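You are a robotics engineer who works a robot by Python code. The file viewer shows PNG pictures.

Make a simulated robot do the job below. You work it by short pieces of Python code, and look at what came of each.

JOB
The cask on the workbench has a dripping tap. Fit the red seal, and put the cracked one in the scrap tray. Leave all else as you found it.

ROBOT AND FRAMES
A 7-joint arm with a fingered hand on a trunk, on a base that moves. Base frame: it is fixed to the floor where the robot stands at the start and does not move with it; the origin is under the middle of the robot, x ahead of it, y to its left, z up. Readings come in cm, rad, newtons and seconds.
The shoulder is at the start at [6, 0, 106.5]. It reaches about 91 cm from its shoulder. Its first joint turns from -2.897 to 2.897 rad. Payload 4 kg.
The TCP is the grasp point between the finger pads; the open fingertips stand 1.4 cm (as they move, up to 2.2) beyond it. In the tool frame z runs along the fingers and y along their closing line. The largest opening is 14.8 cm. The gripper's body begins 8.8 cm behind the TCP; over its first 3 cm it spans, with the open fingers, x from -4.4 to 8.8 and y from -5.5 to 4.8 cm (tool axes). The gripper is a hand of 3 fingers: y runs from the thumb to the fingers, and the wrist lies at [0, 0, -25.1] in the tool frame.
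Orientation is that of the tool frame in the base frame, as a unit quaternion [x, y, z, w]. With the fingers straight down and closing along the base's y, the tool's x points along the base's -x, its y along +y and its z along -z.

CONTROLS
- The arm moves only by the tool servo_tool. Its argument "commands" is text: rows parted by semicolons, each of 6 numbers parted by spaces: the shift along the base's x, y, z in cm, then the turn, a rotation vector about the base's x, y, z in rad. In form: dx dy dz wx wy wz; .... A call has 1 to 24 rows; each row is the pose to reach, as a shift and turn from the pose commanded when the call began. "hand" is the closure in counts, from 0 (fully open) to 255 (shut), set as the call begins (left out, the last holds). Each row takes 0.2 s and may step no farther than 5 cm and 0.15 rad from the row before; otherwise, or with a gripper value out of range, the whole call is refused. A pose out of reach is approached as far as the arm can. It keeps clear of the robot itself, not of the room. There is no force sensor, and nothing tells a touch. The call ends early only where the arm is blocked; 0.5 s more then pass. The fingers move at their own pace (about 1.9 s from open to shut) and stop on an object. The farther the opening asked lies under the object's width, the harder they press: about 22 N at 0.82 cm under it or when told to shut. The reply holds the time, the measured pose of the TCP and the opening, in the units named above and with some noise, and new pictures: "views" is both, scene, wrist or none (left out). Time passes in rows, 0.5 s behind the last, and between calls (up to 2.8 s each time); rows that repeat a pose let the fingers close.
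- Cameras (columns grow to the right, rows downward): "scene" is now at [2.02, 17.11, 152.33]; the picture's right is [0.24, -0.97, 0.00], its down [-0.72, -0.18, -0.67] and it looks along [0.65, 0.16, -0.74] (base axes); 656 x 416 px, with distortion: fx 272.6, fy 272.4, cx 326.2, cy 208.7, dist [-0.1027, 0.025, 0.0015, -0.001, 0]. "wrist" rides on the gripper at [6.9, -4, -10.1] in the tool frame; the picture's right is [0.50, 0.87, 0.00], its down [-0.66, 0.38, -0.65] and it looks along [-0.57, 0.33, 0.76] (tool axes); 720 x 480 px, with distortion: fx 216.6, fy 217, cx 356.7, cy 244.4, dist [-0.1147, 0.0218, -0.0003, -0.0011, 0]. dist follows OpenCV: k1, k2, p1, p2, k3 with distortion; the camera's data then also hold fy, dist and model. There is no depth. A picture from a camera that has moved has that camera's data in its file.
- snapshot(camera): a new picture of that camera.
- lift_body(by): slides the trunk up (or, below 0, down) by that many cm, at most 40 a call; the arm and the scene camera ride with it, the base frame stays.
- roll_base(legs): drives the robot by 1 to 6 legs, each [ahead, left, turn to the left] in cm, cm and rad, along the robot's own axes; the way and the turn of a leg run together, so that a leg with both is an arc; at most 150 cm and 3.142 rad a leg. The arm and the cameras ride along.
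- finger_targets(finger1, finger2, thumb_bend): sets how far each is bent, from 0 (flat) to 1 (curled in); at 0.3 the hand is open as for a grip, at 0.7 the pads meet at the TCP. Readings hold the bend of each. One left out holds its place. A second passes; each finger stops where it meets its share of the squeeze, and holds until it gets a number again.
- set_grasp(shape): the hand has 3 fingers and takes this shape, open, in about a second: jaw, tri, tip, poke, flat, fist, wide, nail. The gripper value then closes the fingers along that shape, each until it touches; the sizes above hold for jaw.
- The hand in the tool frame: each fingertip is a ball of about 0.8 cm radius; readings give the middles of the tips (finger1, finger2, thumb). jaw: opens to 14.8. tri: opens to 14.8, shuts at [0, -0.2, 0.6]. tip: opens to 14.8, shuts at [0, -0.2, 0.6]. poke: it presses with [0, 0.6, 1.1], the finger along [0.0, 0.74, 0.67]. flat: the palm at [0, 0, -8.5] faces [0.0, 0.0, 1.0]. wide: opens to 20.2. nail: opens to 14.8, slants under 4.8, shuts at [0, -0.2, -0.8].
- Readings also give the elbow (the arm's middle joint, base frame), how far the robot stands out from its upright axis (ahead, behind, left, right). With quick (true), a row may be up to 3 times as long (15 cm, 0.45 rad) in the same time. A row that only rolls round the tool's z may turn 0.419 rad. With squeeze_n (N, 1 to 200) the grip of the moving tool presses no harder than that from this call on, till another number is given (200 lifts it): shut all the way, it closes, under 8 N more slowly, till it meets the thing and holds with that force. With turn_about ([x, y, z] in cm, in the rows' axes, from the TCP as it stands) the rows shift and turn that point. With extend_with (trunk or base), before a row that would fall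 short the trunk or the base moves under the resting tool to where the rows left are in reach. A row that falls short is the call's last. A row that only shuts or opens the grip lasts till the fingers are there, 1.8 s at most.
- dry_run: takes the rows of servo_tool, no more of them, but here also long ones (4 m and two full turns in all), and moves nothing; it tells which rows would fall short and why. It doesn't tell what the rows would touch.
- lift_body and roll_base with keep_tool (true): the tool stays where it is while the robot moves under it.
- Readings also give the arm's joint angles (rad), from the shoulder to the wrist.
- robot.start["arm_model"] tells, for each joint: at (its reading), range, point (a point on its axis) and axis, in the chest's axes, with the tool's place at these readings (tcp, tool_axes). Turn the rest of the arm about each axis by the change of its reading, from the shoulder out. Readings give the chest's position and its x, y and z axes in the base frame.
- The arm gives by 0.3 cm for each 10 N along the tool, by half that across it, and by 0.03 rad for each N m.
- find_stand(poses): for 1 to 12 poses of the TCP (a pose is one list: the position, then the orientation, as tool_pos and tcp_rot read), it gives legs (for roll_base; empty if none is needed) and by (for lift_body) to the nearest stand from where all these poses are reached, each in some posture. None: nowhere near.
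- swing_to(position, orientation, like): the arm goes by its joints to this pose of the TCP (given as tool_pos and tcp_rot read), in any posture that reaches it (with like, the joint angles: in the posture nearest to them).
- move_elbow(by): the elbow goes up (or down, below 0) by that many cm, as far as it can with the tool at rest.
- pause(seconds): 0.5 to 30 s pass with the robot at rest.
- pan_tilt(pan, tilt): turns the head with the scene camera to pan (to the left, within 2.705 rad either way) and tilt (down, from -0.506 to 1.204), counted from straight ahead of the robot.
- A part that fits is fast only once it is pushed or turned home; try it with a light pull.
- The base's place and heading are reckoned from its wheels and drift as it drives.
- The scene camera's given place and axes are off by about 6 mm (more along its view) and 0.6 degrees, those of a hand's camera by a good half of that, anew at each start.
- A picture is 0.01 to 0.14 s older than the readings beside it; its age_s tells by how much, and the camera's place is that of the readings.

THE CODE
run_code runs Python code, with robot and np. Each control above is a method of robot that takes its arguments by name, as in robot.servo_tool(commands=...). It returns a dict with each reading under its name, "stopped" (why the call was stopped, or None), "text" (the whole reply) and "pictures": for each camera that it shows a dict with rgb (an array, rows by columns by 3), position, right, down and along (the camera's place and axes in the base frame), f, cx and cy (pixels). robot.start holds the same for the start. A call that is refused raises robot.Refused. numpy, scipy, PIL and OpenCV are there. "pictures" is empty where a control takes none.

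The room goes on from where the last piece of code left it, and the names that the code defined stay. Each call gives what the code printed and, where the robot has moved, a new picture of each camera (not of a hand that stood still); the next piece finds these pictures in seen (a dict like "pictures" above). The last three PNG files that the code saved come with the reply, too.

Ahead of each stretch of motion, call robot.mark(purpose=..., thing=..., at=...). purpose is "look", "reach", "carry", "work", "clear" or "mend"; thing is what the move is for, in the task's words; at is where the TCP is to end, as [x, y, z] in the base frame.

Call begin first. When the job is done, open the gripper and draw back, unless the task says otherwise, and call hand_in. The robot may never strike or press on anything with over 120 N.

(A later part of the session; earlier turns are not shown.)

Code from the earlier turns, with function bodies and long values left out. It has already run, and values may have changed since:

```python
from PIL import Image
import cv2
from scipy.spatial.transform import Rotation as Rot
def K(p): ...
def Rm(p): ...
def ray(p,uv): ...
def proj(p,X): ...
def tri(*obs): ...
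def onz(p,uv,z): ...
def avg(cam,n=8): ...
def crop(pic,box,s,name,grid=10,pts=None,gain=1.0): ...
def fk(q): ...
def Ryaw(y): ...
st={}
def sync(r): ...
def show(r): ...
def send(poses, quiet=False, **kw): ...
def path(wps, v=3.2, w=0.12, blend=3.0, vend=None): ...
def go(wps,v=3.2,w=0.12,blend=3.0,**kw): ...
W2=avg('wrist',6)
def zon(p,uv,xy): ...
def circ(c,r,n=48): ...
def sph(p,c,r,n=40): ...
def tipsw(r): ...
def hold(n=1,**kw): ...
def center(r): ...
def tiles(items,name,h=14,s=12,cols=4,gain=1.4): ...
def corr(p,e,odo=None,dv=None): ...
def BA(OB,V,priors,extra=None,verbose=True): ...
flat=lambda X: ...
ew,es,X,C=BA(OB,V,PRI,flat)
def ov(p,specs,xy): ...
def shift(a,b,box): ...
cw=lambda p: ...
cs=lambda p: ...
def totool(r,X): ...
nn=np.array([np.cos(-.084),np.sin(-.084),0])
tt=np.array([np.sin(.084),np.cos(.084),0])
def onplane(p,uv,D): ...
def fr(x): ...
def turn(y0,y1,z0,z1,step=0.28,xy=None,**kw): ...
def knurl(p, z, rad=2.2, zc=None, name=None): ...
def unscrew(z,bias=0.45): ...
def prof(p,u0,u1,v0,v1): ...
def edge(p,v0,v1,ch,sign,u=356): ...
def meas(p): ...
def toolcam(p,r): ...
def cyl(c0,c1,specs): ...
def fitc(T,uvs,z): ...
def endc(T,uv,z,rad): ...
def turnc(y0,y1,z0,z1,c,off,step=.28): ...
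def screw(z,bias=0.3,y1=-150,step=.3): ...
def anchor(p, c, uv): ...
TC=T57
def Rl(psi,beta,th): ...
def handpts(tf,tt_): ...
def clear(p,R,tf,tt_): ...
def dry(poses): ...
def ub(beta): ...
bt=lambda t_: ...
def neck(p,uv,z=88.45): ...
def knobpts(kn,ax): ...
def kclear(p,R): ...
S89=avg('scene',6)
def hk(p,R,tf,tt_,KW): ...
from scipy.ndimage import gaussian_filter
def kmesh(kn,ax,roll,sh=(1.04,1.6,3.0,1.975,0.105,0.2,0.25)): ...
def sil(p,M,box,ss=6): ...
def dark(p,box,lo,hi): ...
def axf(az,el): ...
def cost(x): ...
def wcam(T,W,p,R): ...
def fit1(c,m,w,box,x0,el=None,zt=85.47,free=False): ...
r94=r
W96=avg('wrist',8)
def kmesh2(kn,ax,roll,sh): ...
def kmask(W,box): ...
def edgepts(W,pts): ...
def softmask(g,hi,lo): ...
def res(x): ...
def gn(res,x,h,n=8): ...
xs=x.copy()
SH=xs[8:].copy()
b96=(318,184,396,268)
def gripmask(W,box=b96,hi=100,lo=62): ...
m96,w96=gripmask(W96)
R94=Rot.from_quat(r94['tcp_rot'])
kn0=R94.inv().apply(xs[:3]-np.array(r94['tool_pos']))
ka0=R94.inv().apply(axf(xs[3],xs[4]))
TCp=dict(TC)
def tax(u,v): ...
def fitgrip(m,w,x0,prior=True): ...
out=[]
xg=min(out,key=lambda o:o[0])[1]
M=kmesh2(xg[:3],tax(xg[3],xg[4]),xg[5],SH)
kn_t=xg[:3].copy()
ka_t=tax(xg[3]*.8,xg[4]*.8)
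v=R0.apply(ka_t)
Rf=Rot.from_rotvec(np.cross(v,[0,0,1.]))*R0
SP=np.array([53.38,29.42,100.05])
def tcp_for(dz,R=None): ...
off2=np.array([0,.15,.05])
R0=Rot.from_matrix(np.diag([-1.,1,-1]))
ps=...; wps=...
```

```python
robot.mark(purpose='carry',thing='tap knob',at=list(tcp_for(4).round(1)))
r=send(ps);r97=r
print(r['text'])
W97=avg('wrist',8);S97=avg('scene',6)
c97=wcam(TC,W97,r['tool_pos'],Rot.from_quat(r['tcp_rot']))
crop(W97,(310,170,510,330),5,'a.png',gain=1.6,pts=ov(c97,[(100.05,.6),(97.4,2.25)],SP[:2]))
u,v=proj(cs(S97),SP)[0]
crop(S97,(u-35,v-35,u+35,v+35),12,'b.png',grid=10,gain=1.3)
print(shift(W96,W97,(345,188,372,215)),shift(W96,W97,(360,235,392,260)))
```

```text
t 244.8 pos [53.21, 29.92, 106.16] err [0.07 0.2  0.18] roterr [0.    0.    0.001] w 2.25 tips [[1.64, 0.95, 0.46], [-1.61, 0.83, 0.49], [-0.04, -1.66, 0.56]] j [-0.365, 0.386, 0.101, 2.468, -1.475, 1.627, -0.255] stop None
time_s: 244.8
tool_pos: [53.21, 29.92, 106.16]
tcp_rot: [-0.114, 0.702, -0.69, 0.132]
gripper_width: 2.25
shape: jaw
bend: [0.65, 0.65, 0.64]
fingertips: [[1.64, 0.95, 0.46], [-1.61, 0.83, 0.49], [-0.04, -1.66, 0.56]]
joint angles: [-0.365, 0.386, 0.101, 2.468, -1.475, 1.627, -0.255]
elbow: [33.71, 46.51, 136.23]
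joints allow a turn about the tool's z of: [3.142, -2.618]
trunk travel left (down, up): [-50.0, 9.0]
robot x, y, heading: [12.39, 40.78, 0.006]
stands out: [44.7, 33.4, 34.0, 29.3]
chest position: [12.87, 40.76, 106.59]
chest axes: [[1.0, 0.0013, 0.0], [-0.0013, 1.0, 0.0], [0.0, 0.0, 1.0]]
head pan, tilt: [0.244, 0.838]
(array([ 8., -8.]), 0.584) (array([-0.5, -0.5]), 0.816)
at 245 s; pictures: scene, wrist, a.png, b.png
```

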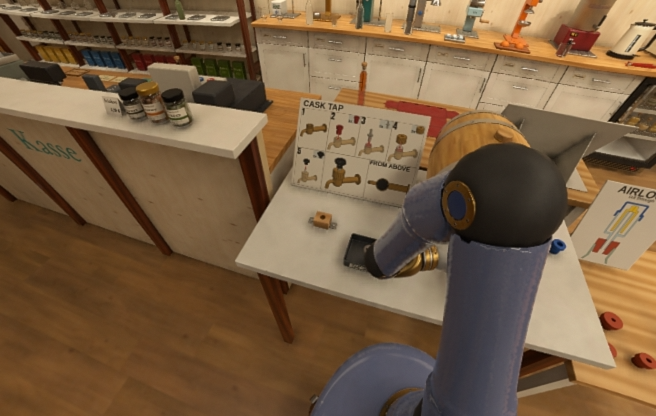

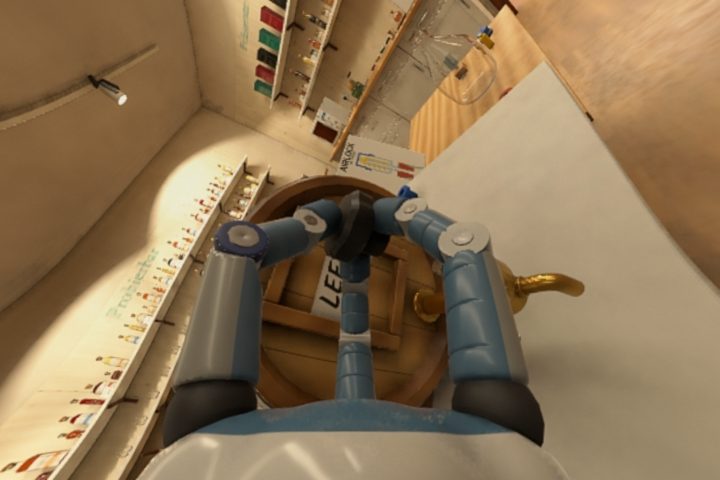

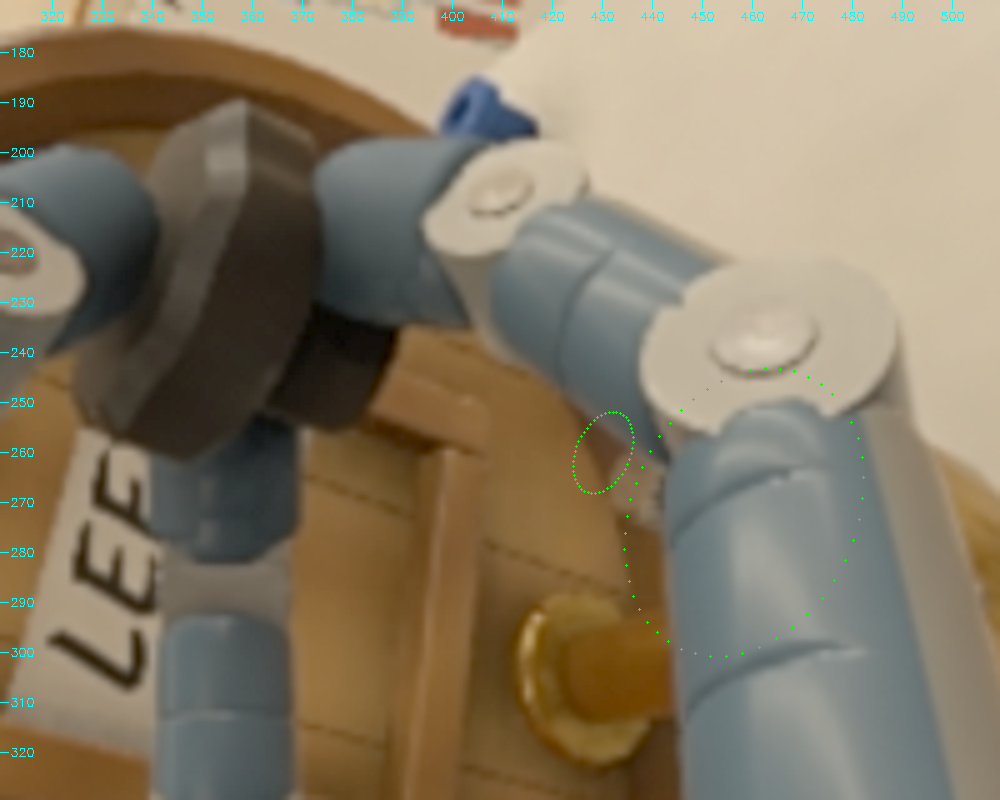

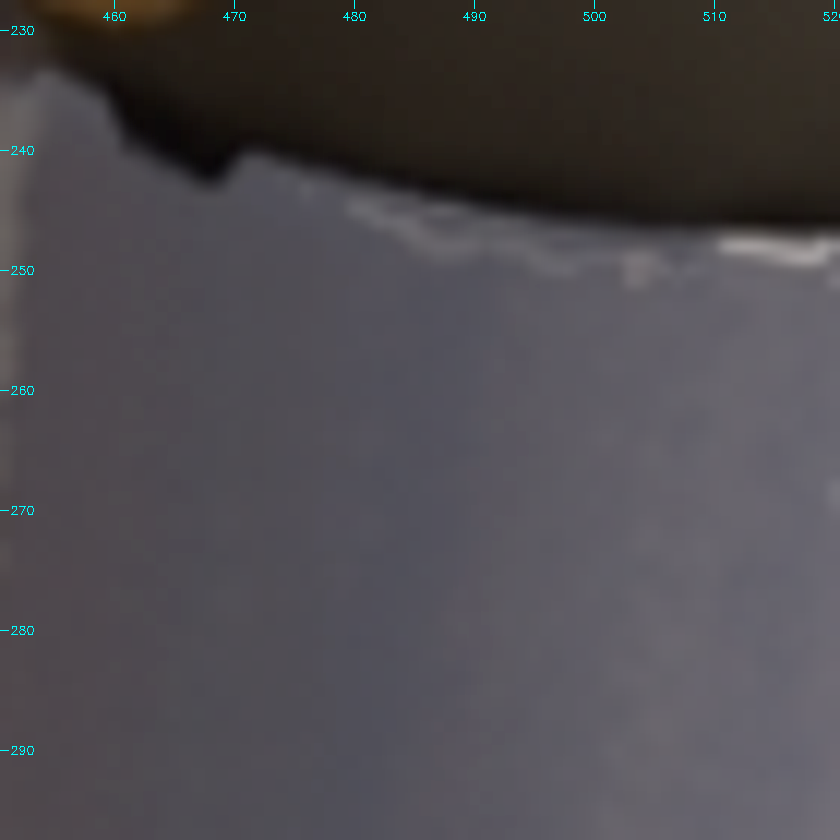

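```python
W97=avg('wrist',16)
crop(W97,(405,235,465,295),15,'a.png',gain=1.5,pts=ov(c97,[(100.05,.6)],SP[:2]))
pts=np.vstack([ov(c97,[(97.4,2.25),(94.5,2.25)],(53.28,29.45)),proj(c97,[[48.8,29.8,90],[48.8,29.8,92],[48.8,29.8,94]])])
crop(W97,(400,220,600,340),5,'b.png',gain=1.4,pts=pts)
```

```text
at 245 s; pictures: a.png, b.png
```

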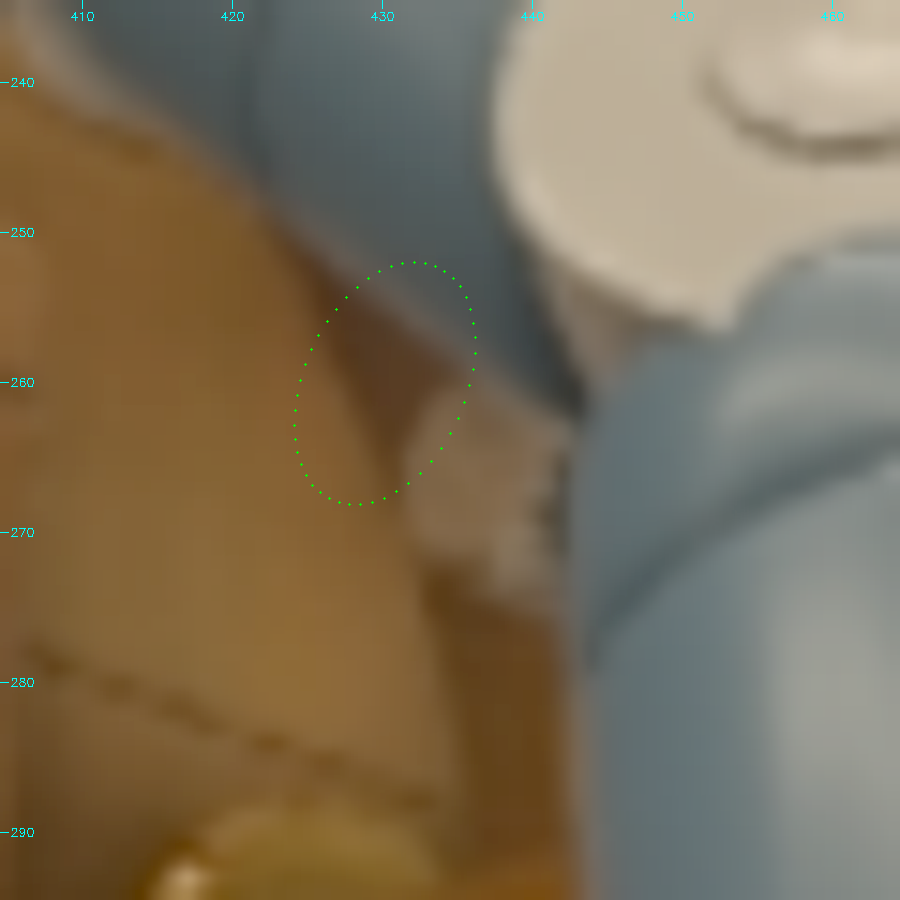

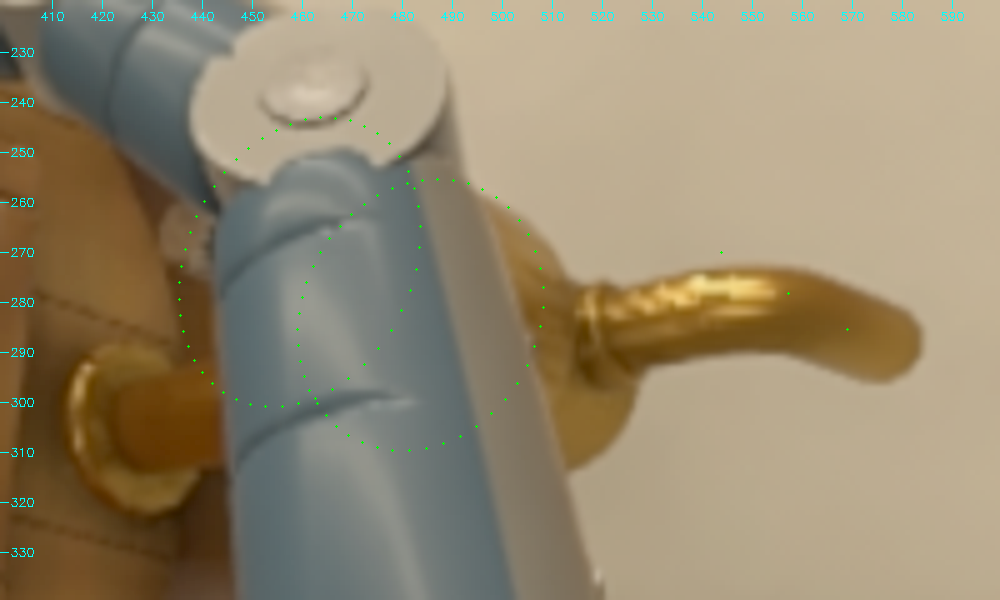

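```python
print(zon(c97,(436.3,265.3),SP[:2]))
robot.mark(purpose='carry',thing='tap knob',at=[53.2,29.9,103.3])
r=go([(st['p']+[0,0,-2.8],Rf)],v=1.2);r98=r
W98=avg('wrist',16)
c98=wcam(TC,W98,r['tool_pos'],Rot.from_quat(r['tcp_rot']))
crop(W98,(365,215,455,305),10,'a.png',gain=1.5,pts=np.vstack([ov(c98,[(100.05,.6),(97.4,2.25)],SP[:2]),proj(TCp,kmesh2(xg[:3],tax(xg[3],xg[4]),xg[5],SH)[0])]))
```

```text
[53.48 29.56 99.35]
t 246.1 pos [53.04, 29.87, 103.29] err [-0.1   0.15  0.11] roterr [ 0.002 -0.004  0.002] w 2.24 tips [[1.57, 0.91, 0.46], [-1.61, 0.83, 0.49], [-0.04, -1.66, 0.56]] j [-0.339, 0.487, 0.127, 2.466, -1.48, 1.635, -0.155] stop None
at 246 s; pictures: scene, wrist, a.png
```

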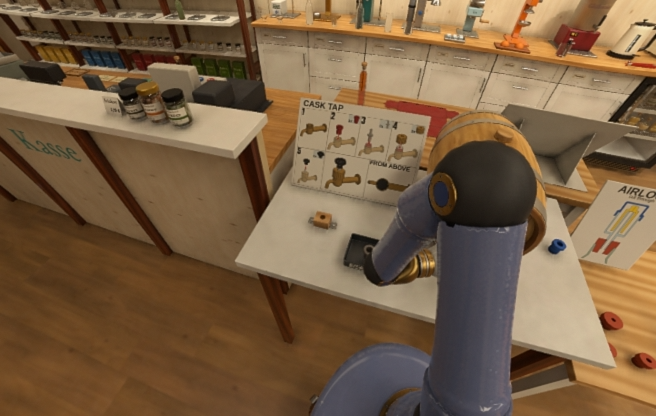

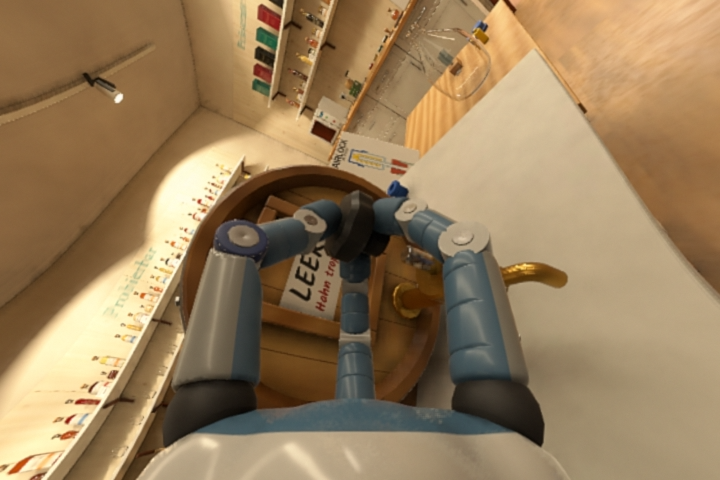

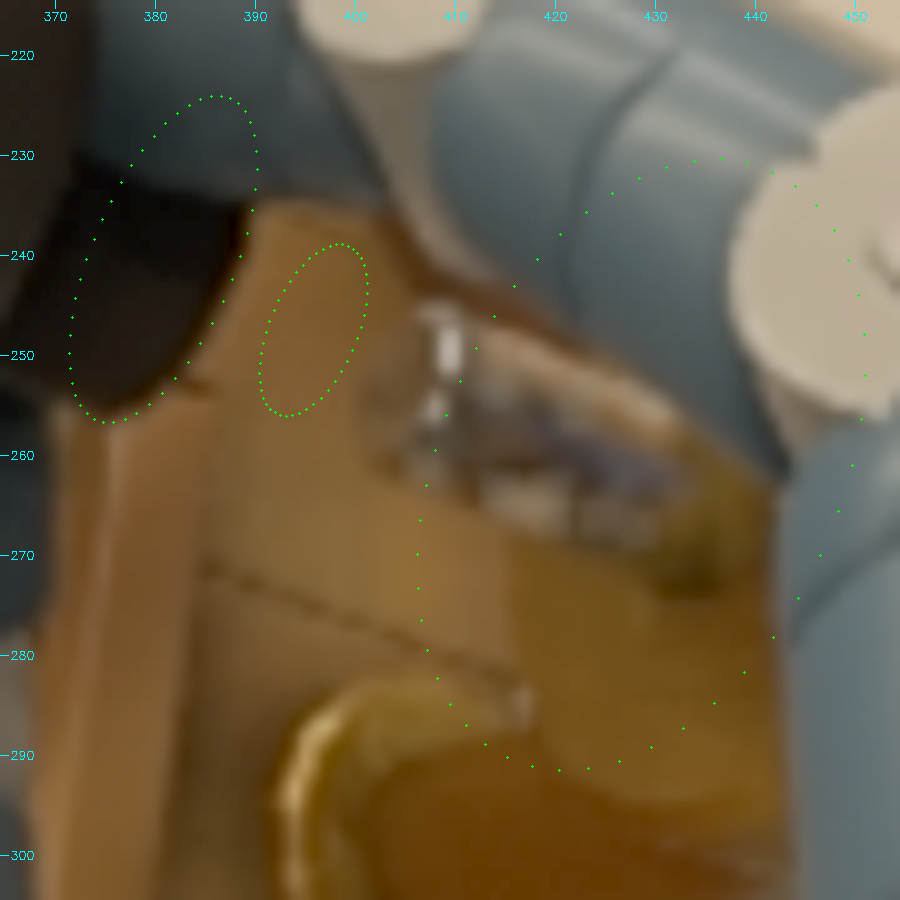

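```python
print(tri((c97,(436.3,265.3)),(c98,(404.5,253.8))),zon(c98,(404.5,253.8),SP[:2]))
print(tri((cw(W97),(436.3,265.3)),(cw(W98),(404.5,253.8))))
crop(W98,(380,40,600,340),4,'a.png',grid=20,gain=1.3)
crop(W97,(380,40,600,340),4,'b.png',grid=20,gain=1.3)
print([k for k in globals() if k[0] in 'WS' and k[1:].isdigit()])
print(ew,es)
```

```text
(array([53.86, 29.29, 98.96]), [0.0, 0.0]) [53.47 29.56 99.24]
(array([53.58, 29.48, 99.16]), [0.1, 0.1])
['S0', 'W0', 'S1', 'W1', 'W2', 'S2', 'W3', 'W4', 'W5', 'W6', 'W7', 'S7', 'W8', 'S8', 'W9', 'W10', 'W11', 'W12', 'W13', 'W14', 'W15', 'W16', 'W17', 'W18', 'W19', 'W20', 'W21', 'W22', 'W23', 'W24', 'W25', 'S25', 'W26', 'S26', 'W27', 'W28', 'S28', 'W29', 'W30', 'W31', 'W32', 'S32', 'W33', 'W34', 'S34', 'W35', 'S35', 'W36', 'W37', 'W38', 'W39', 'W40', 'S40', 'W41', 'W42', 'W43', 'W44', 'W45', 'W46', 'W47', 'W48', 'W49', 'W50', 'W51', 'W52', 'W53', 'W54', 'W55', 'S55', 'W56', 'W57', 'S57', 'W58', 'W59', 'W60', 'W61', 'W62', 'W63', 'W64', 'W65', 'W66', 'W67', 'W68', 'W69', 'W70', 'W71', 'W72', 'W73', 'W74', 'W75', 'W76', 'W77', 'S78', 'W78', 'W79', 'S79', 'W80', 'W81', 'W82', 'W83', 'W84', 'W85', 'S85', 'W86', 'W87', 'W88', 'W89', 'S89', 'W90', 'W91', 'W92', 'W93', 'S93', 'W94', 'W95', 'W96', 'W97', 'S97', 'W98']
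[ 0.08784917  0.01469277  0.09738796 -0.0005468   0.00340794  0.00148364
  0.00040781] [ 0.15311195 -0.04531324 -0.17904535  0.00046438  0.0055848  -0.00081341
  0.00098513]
at 246 s; pictures: a.png, b.png
```

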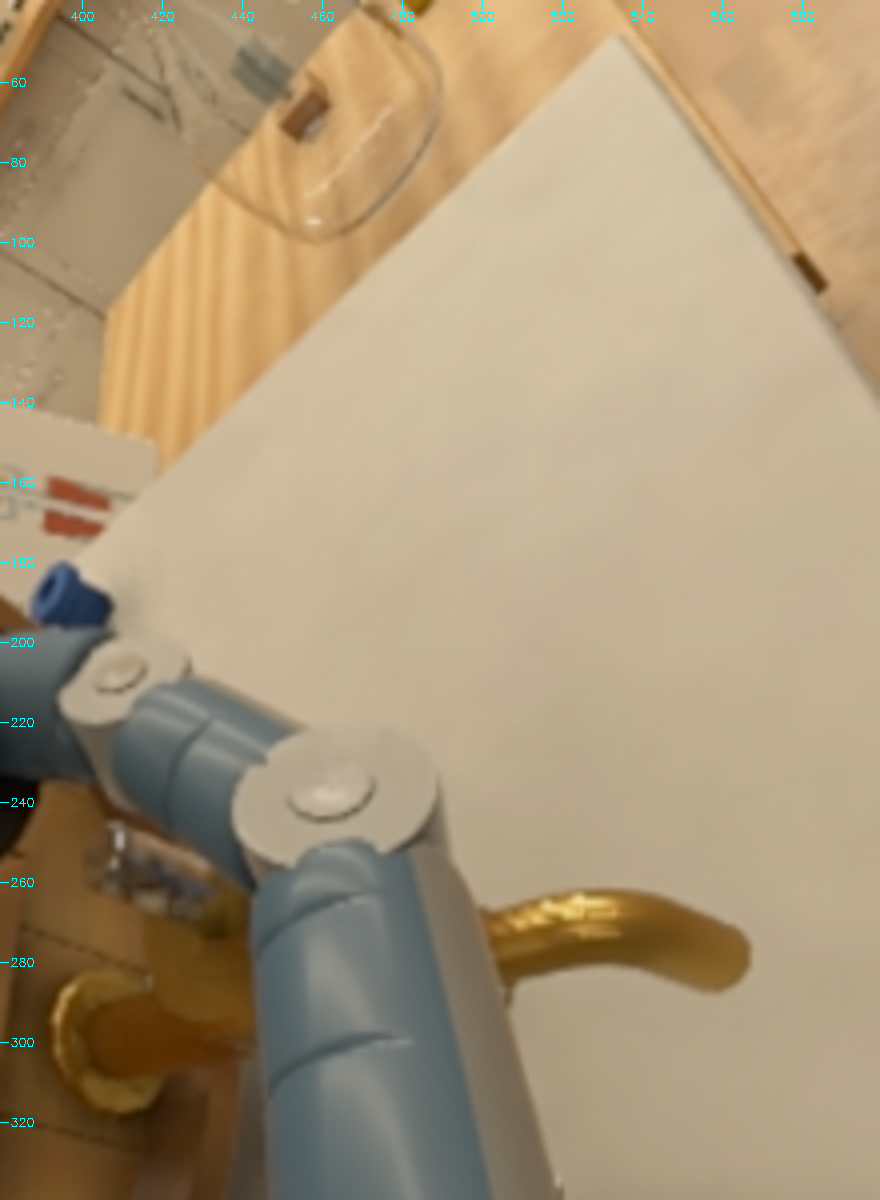

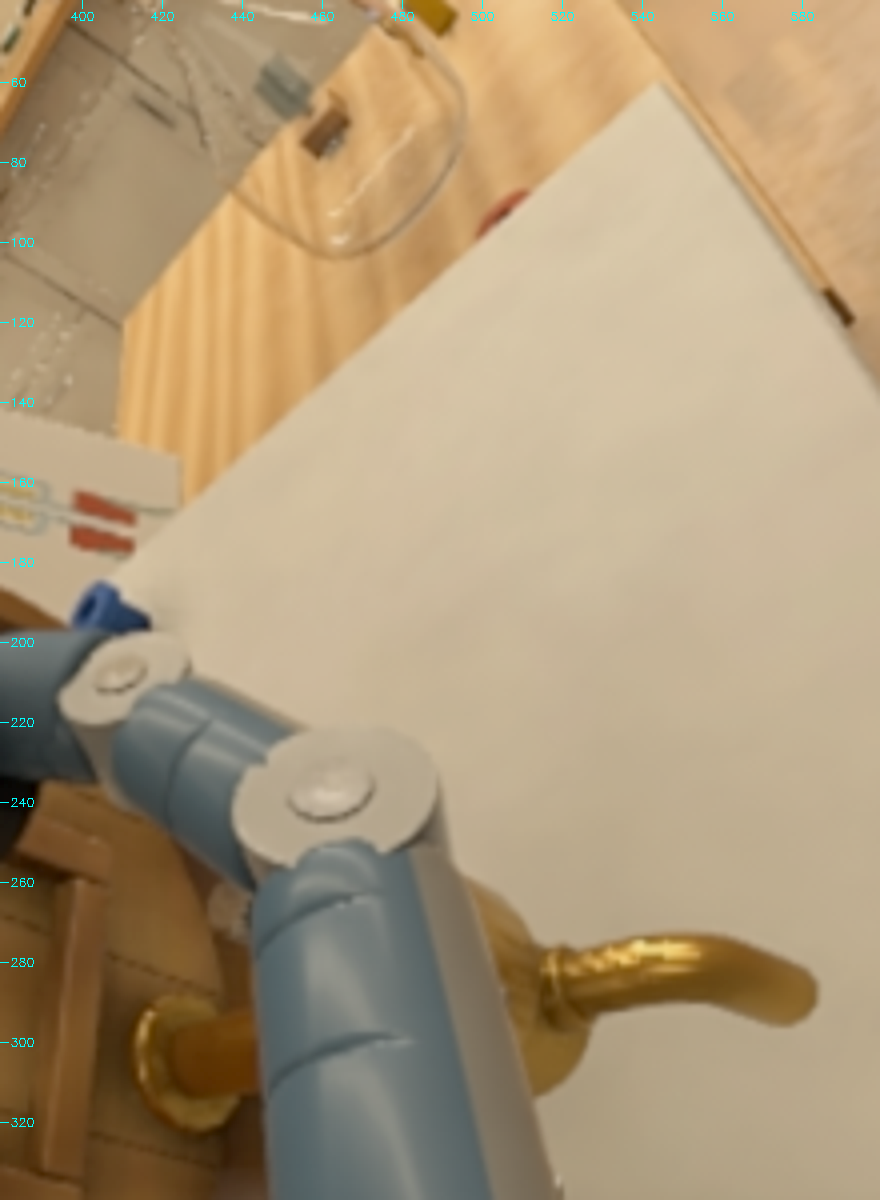

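```python
ims=[]
for nm in ('S2','S25','S57','S78','S89'):
    S=globals()[nm];c=cs(S);u,v=proj(c,[53.28,29.45,96])[0]
    print(nm,np.round(S['position'],2),round(u,1),round(v,1))
    crop(S,(452,232,502,307),8,'t.png',gain=1.3,pts=proj(c,[[53.28,29.45,97.4],[53.28,29.45,100.05],[53.28,29.45,101.47],[48.8,29.8,90]]));ims.append(np.array(Image.open('t.png')))
Image.fromarray(np.hstack(ims)).save('a.png')
c=cw(W98)
print('table corner',onz(c,(534,48),85.5),onz(cw(W97),(544,60),85.5),tri((c,(534,48)),(cw(W97),(544,60))))
print('scene corner',onz(cs(S89),(617,368),85.5))
crop(S89,(540,220,640,380),6,'b.png',gain=1.2)
print(np.round(cw(W97)['position'],2),np.round(c97['position'],2),np.round(cw(W98)['position'],2),np.round(c98['position'],2))
```

```text
S2 [ 14.8   57.84 152.33] 478.8 272.4
S25 [ 14.82  57.82 152.33] 478.8 272.4
S57 [ 14.81  57.82 152.38] 478.7 272.5
S78 [ 14.8   57.83 152.3 ] 478.9 272.4
S89 [ 14.81  57.89 152.3 ] 479.0 272.4
table corner [41.67 -4.66 85.5 ] [41.59 -5.2  85.5 ] (array([41.46, -9.63, 82.93]), [0.03, 0.03])
scene corner [41.55 -6.2  85.5 ]
[ 43.09  36.89 109.86] [ 43.25  36.88 109.89] [ 43.11  36.96 106.98] [ 43.06  36.81 106.99]
at 246 s; pictures: t.png, a.png, b.png
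```

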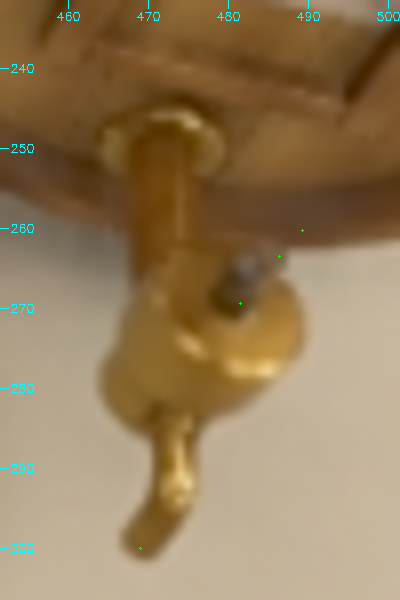

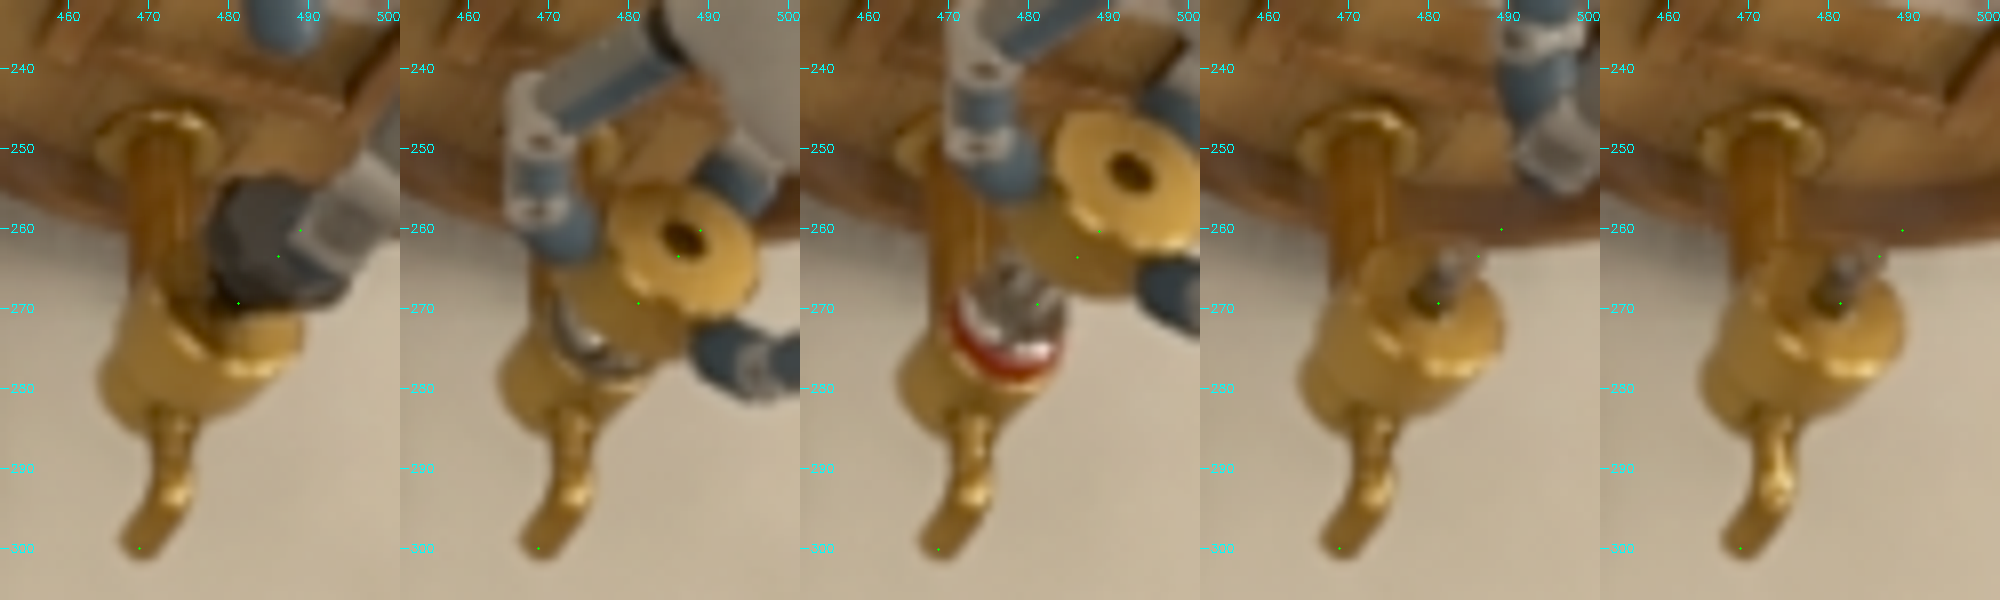

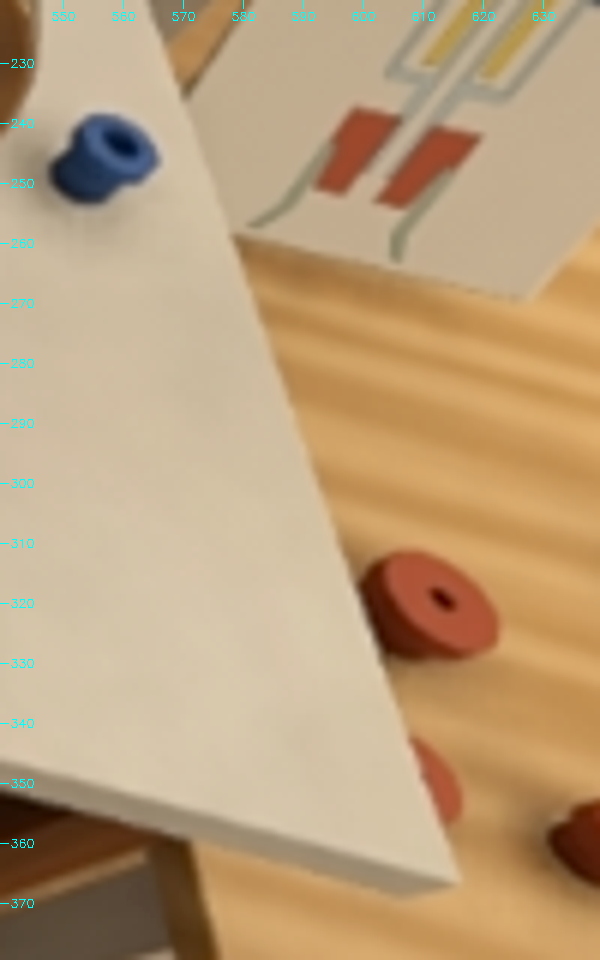

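```python
for k in range(1,85):
    W=globals()['W%d'%k]
    if isinstance(W,dict) and 'position' in W and np.hypot(W['position'][0]-53.3,W['position'][1]-29.4)<12:
        print(k,np.round(W['position'],1),round(np.degrees(np.arctan2(W['along'][1],W['along'][0]))),end=' | ')
Image.fromarray(W2['rgb']).resize((1440,960),Image.BICUBIC).save('a.png')
crop(W98,(160,140,460,420),4,'b.png',grid=20,gain=1.4)
```

```text
2 [ 46.1  25.3 116.5] 30 | 3 [ 45.9  25.6 111.6] 30 | 4 [ 46.2  25.5 112.5] 30 | 5 [ 46.4  25.5 110.7] 30 | 6 [ 46.4  25.5 111.4] 30 | 7 [ 46.4  25.5 115.5] 30 | 11 [ 57.1  36.3 106.4] -120 | 12 [ 51.7  37.1 106.4] -81 | 13 [ 52.5  21.7 106.6] 85 | 14 [ 57.2  36.4 106.6] -120 | 15 [ 52.5  21.4 107. ] 85 | 16 [ 52.7  21.6 107. ] 85 | 17 [ 57.1  36.4 106.9] -120 | 18 [ 52.7  21.5 107.2] 85 | 19 [ 57.3  36.6 107. ] -120 | 20 [ 52.5  21.3 107.2] 85 | 21 [ 57.1  36.4 107.2] -120 | 22 [ 52.6  21.5 107.4] 85 | 23 [ 57.   36.4 107.1] -120 | 24 [ 52.4  21.7 107.7] 85 | 25 [ 52.4  21.4 110.2] 85 | 26 [ 52.6  21.3 115.1] 85 | 29 [ 46.3  25.5 109. ] 30 | 30 [ 46.3  25.4 109. ] 30 | 31 [ 46.3  25.4 110.3] 30 | 32 [ 46.5  25.3 114.8] 30 | 33 [ 46.5  25.3 114.8] 30 | 38 [ 46.3  25.3 106.4] 30 | 39 [ 46.3  25.3 106.3] 30 | 40 [ 46.4  25.5 111.6] 30 | 45 [ 46.4  25.5 110.4] 30 | 46 [ 46.3  25.4 107.6] 30 | 47 [ 46.3  25.5 106.2] 30 | 48 [ 46.2  25.6 106.1] 30 | 51 [ 46.3  25.3 113.5] 30 | 52 [ 46.7  25.4 110.8] 30 | 53 [ 46.5  25.2 108.7] 30 | 54 [ 46.5  25.2 108.7] 30 | 57 [ 52.5  21.7 113.5] 85 | 58 [ 52.8  21.4 108.9] 85 | 59 [ 52.6  21.4 107.1] 85 | 60 [ 57.1  36.4 106.8] -120 | 61 [ 52.5  21.4 106.8] 85 | 62 [ 57.2  36.1 106.6] -120 | 63 [ 52.5  21.5 106.7] 85 | 64 [ 57.2  36.2 106.7] -120 | 65 [ 52.6  21.6 106.4] 85 | 66 [ 57.2  36.1 106.4] -121 | 67 [ 52.5  21.4 106.6]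 85 | 68 [ 57.1  36.2 106.5] -121 | 69 [ 52.4  21.4 106.4] 85 | 70 [ 45.6  28.  106.4] 10 | 71 [ 47.2  34.4 106.3] -39 | 72 [ 50.9  37.  106.3] -74 | 73 [ 53.1  37.6 106.3] -88 | 74 [ 53.3  37.3 106.4] -90 | 77 [ 46.5  25.5 116.3] 30 | 78 [ 46.5  25.5 116.3] 30 |
at 246 s; pictures: a.png, b.png
```

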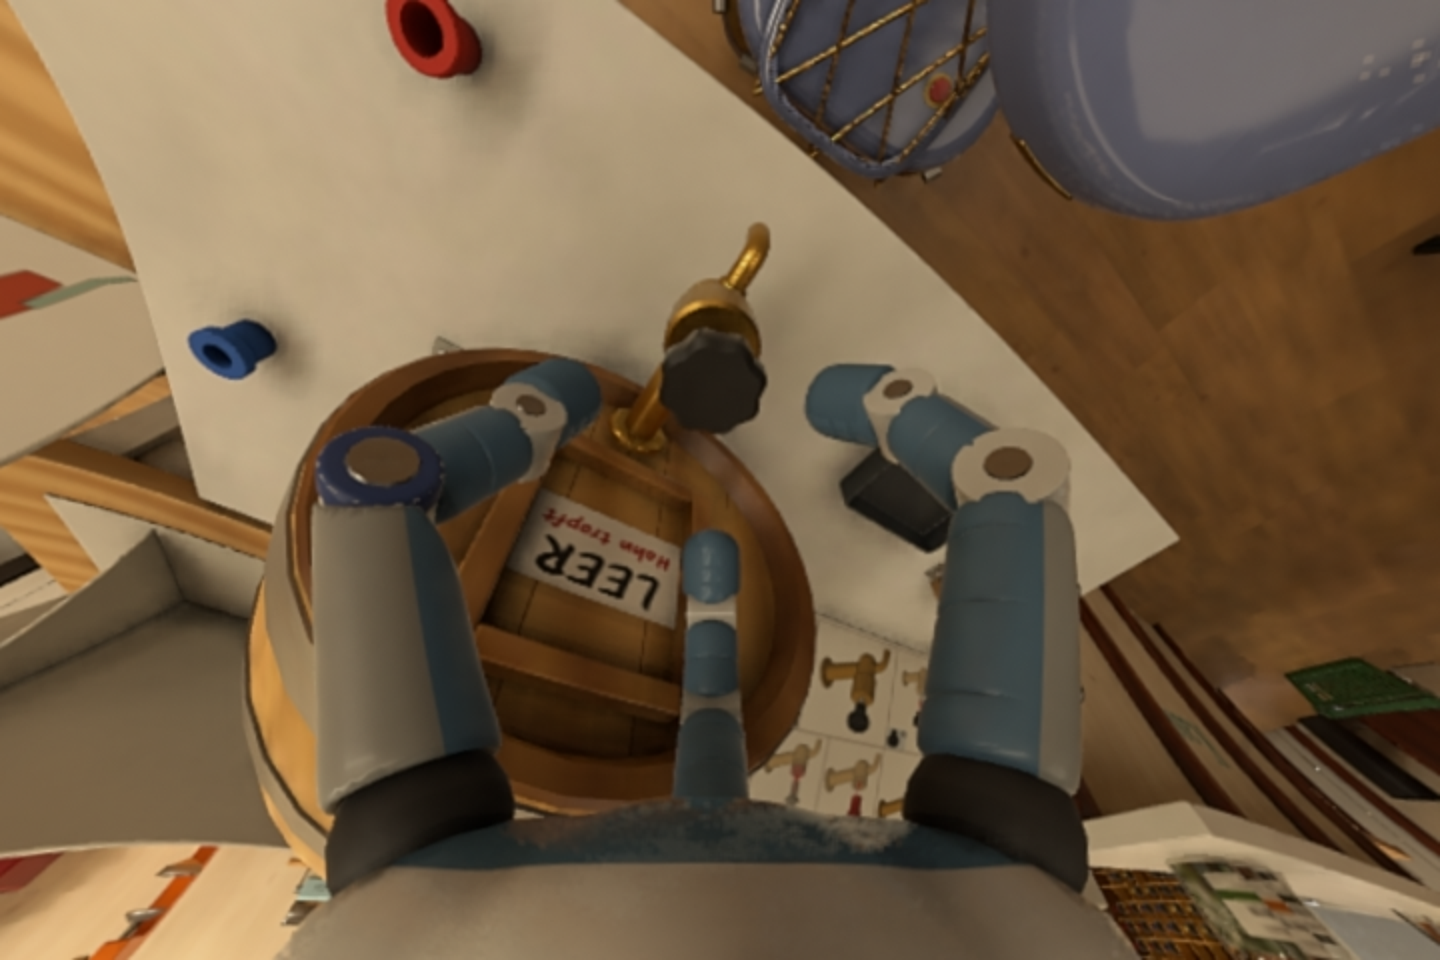

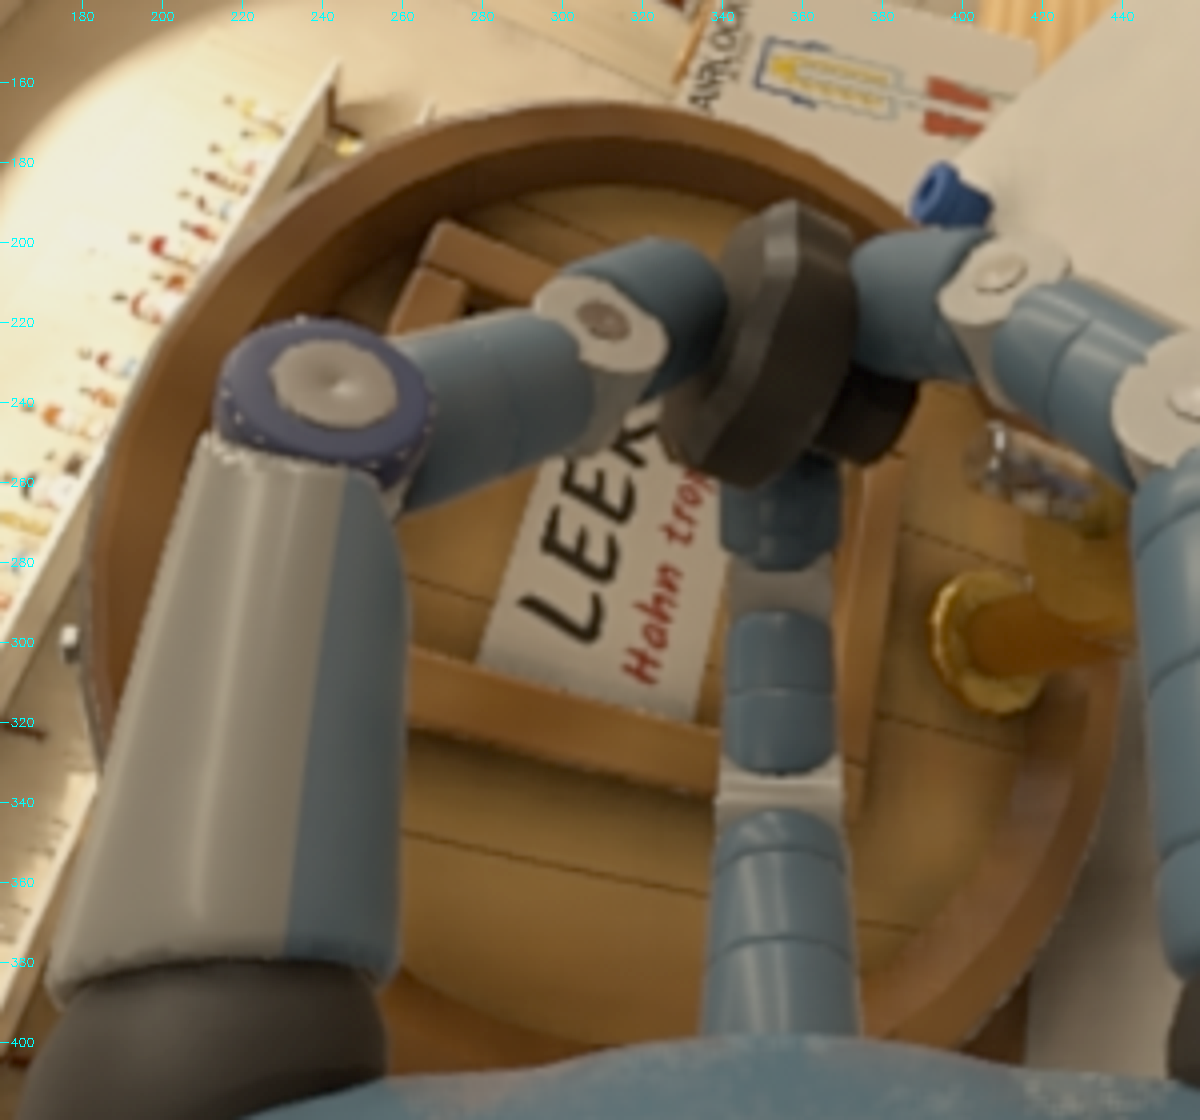

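```python
print(nn,tt)
O=np.array([53.28,29.45,0])
def rect(c,dist,l=(-7,7),z=(93,109),s=25):
    L,Z=np.meshgrid(np.arange(l[1],l[0],-1/s),np.arange(z[1],z[0],-1/s))
    P=O+dist*nn+L[...,None]*tt+Z[...,None]*np.array([0,0,1.])
    uv=proj(c,P.reshape(-1,3)).reshape(*L.shape,2).astype(np.float32)
    return cv2.remap(c['rgb'],uv[...,0],uv[...,1],cv2.INTER_CUBIC),P,uv
names=[2,3,7,26,57,70,71,72,73,78,97,98]
ims=[]
for k in names:
    im,_,_=rect(cw(globals()['W%d'%k]),10.0);im=(255*(im/255.)**(1/1.5)).astype(np.uint8)
    cv2.putText(im,str(k),(5,20),0,.7,(0,255,255),2)
    for a_ in range(0,400,50): cv2.line(im,(a_,0),(a_,400),(0,255,0),1) if a_==150 else None;cv2.line(im,(0,a_),(350,a_),(0,255,0),1) if a_==200 else None
    ims.append(im)
Image.fromarray(np.vstack([np.hstack(ims[i:i+4]) for i in (0,4,8)])).save('a.png')
```

```text
[ 0.99647407 -0.08390125  0.        ] [0.08390125 0.99647407 0.        ]
at 246 s; pictures: a.png
```

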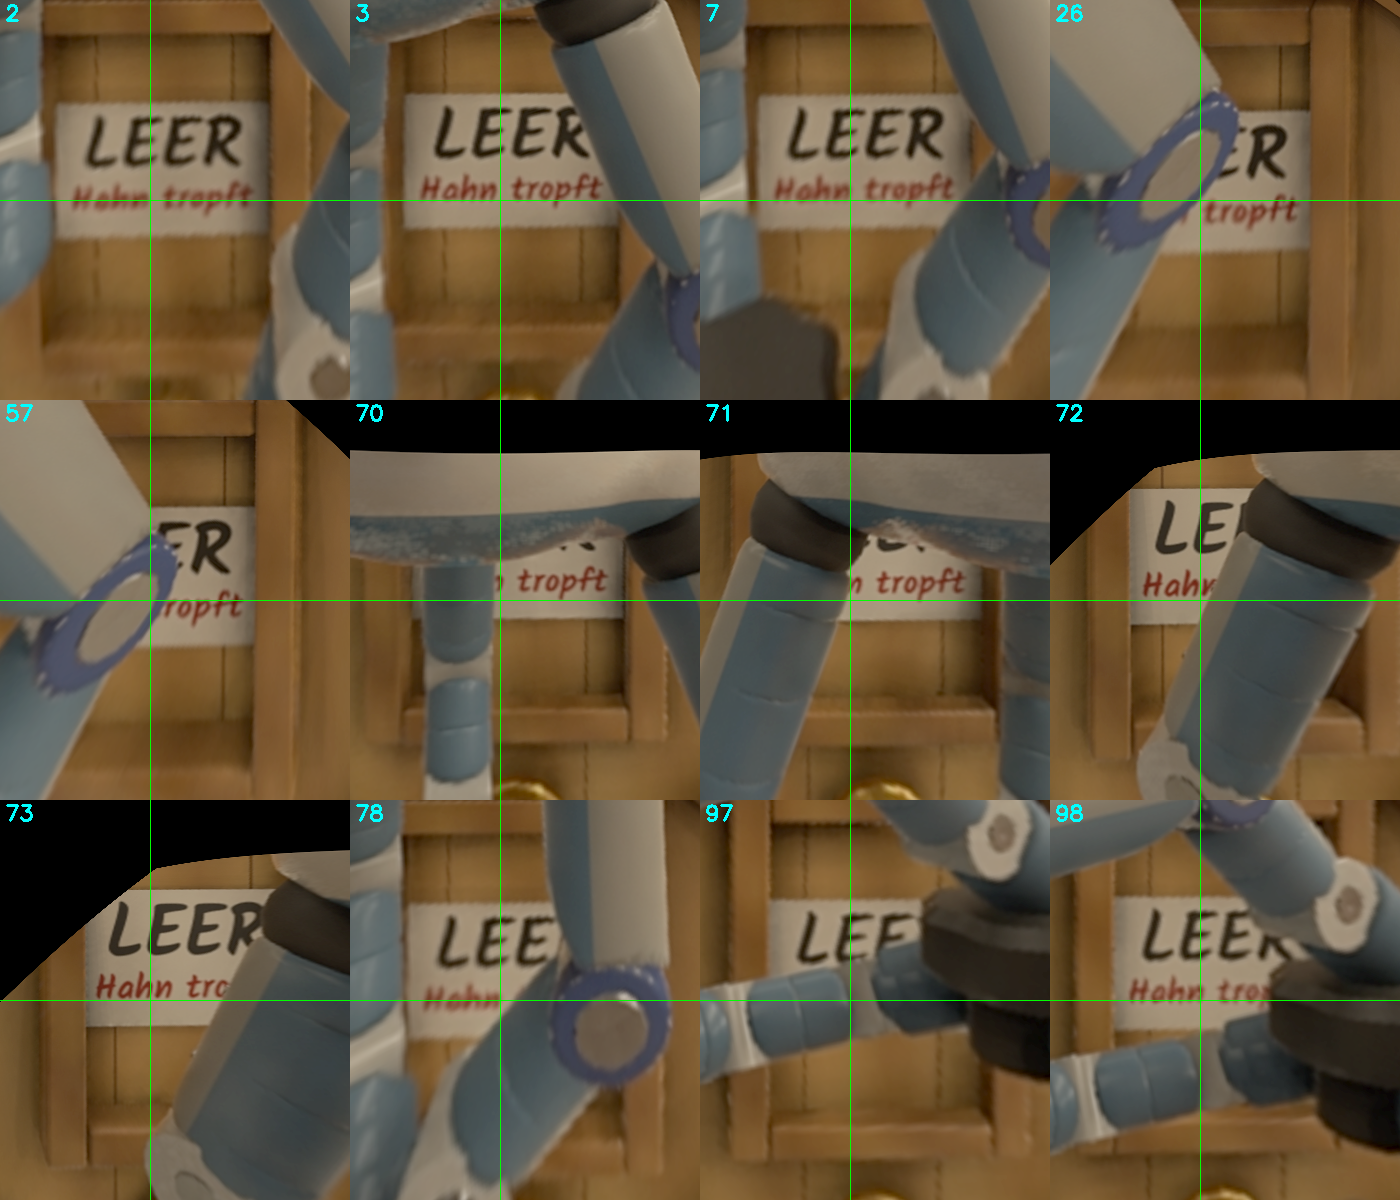

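```python
def gray(im): return im.astype(np.float32)[...,1]
names=[2,3,7,26,57,70,71,72,73,74,77,78,97,98]
RE={k:rect(cw(globals()['W%d'%k]),10.8) for k in names}
ims=[]
for k in names+[2]:
    im=(255*(RE[k][0]/255.)**(1/1.5)).astype(np.uint8).copy();cv2.putText(im,str(k),(5,20),0,.7,(0,255,255),2)
    cv2.line(im,(150,0),(150,400),(0,255,0),1);cv2.line(im,(0,200),(350,200),(0,255,0),1);ims.append(im)
Image.fromarray(np.vstack([np.hstack(ims[i:i+5]) for i in (0,5,10)])).save('a.png')
ims=[]
for k in (70,71,72,73,74,77,78):
    W=globals()['W%d'%k];u,v=proj(cw(W),SP)[0]
    crop(W,(u-25,v-25,u+25,v+25),8,'t.png',gain=1.3,pts=[(u,v)]);im=np.array(Image.open('t.png'))[:392,:392].copy();cv2.putText(im,str(k),(300,380),0,.7,(0,255,255),2);ims.append(im)
ims.append(ims[-1]*0)
Image.fromarray(np.vstack([np.hstack(ims[:4]),np.hstack(ims[4:])])).save('b.png')
import os;os.remove('t.png')
```

```text
at 246 s; pictures: a.png, b.png
```

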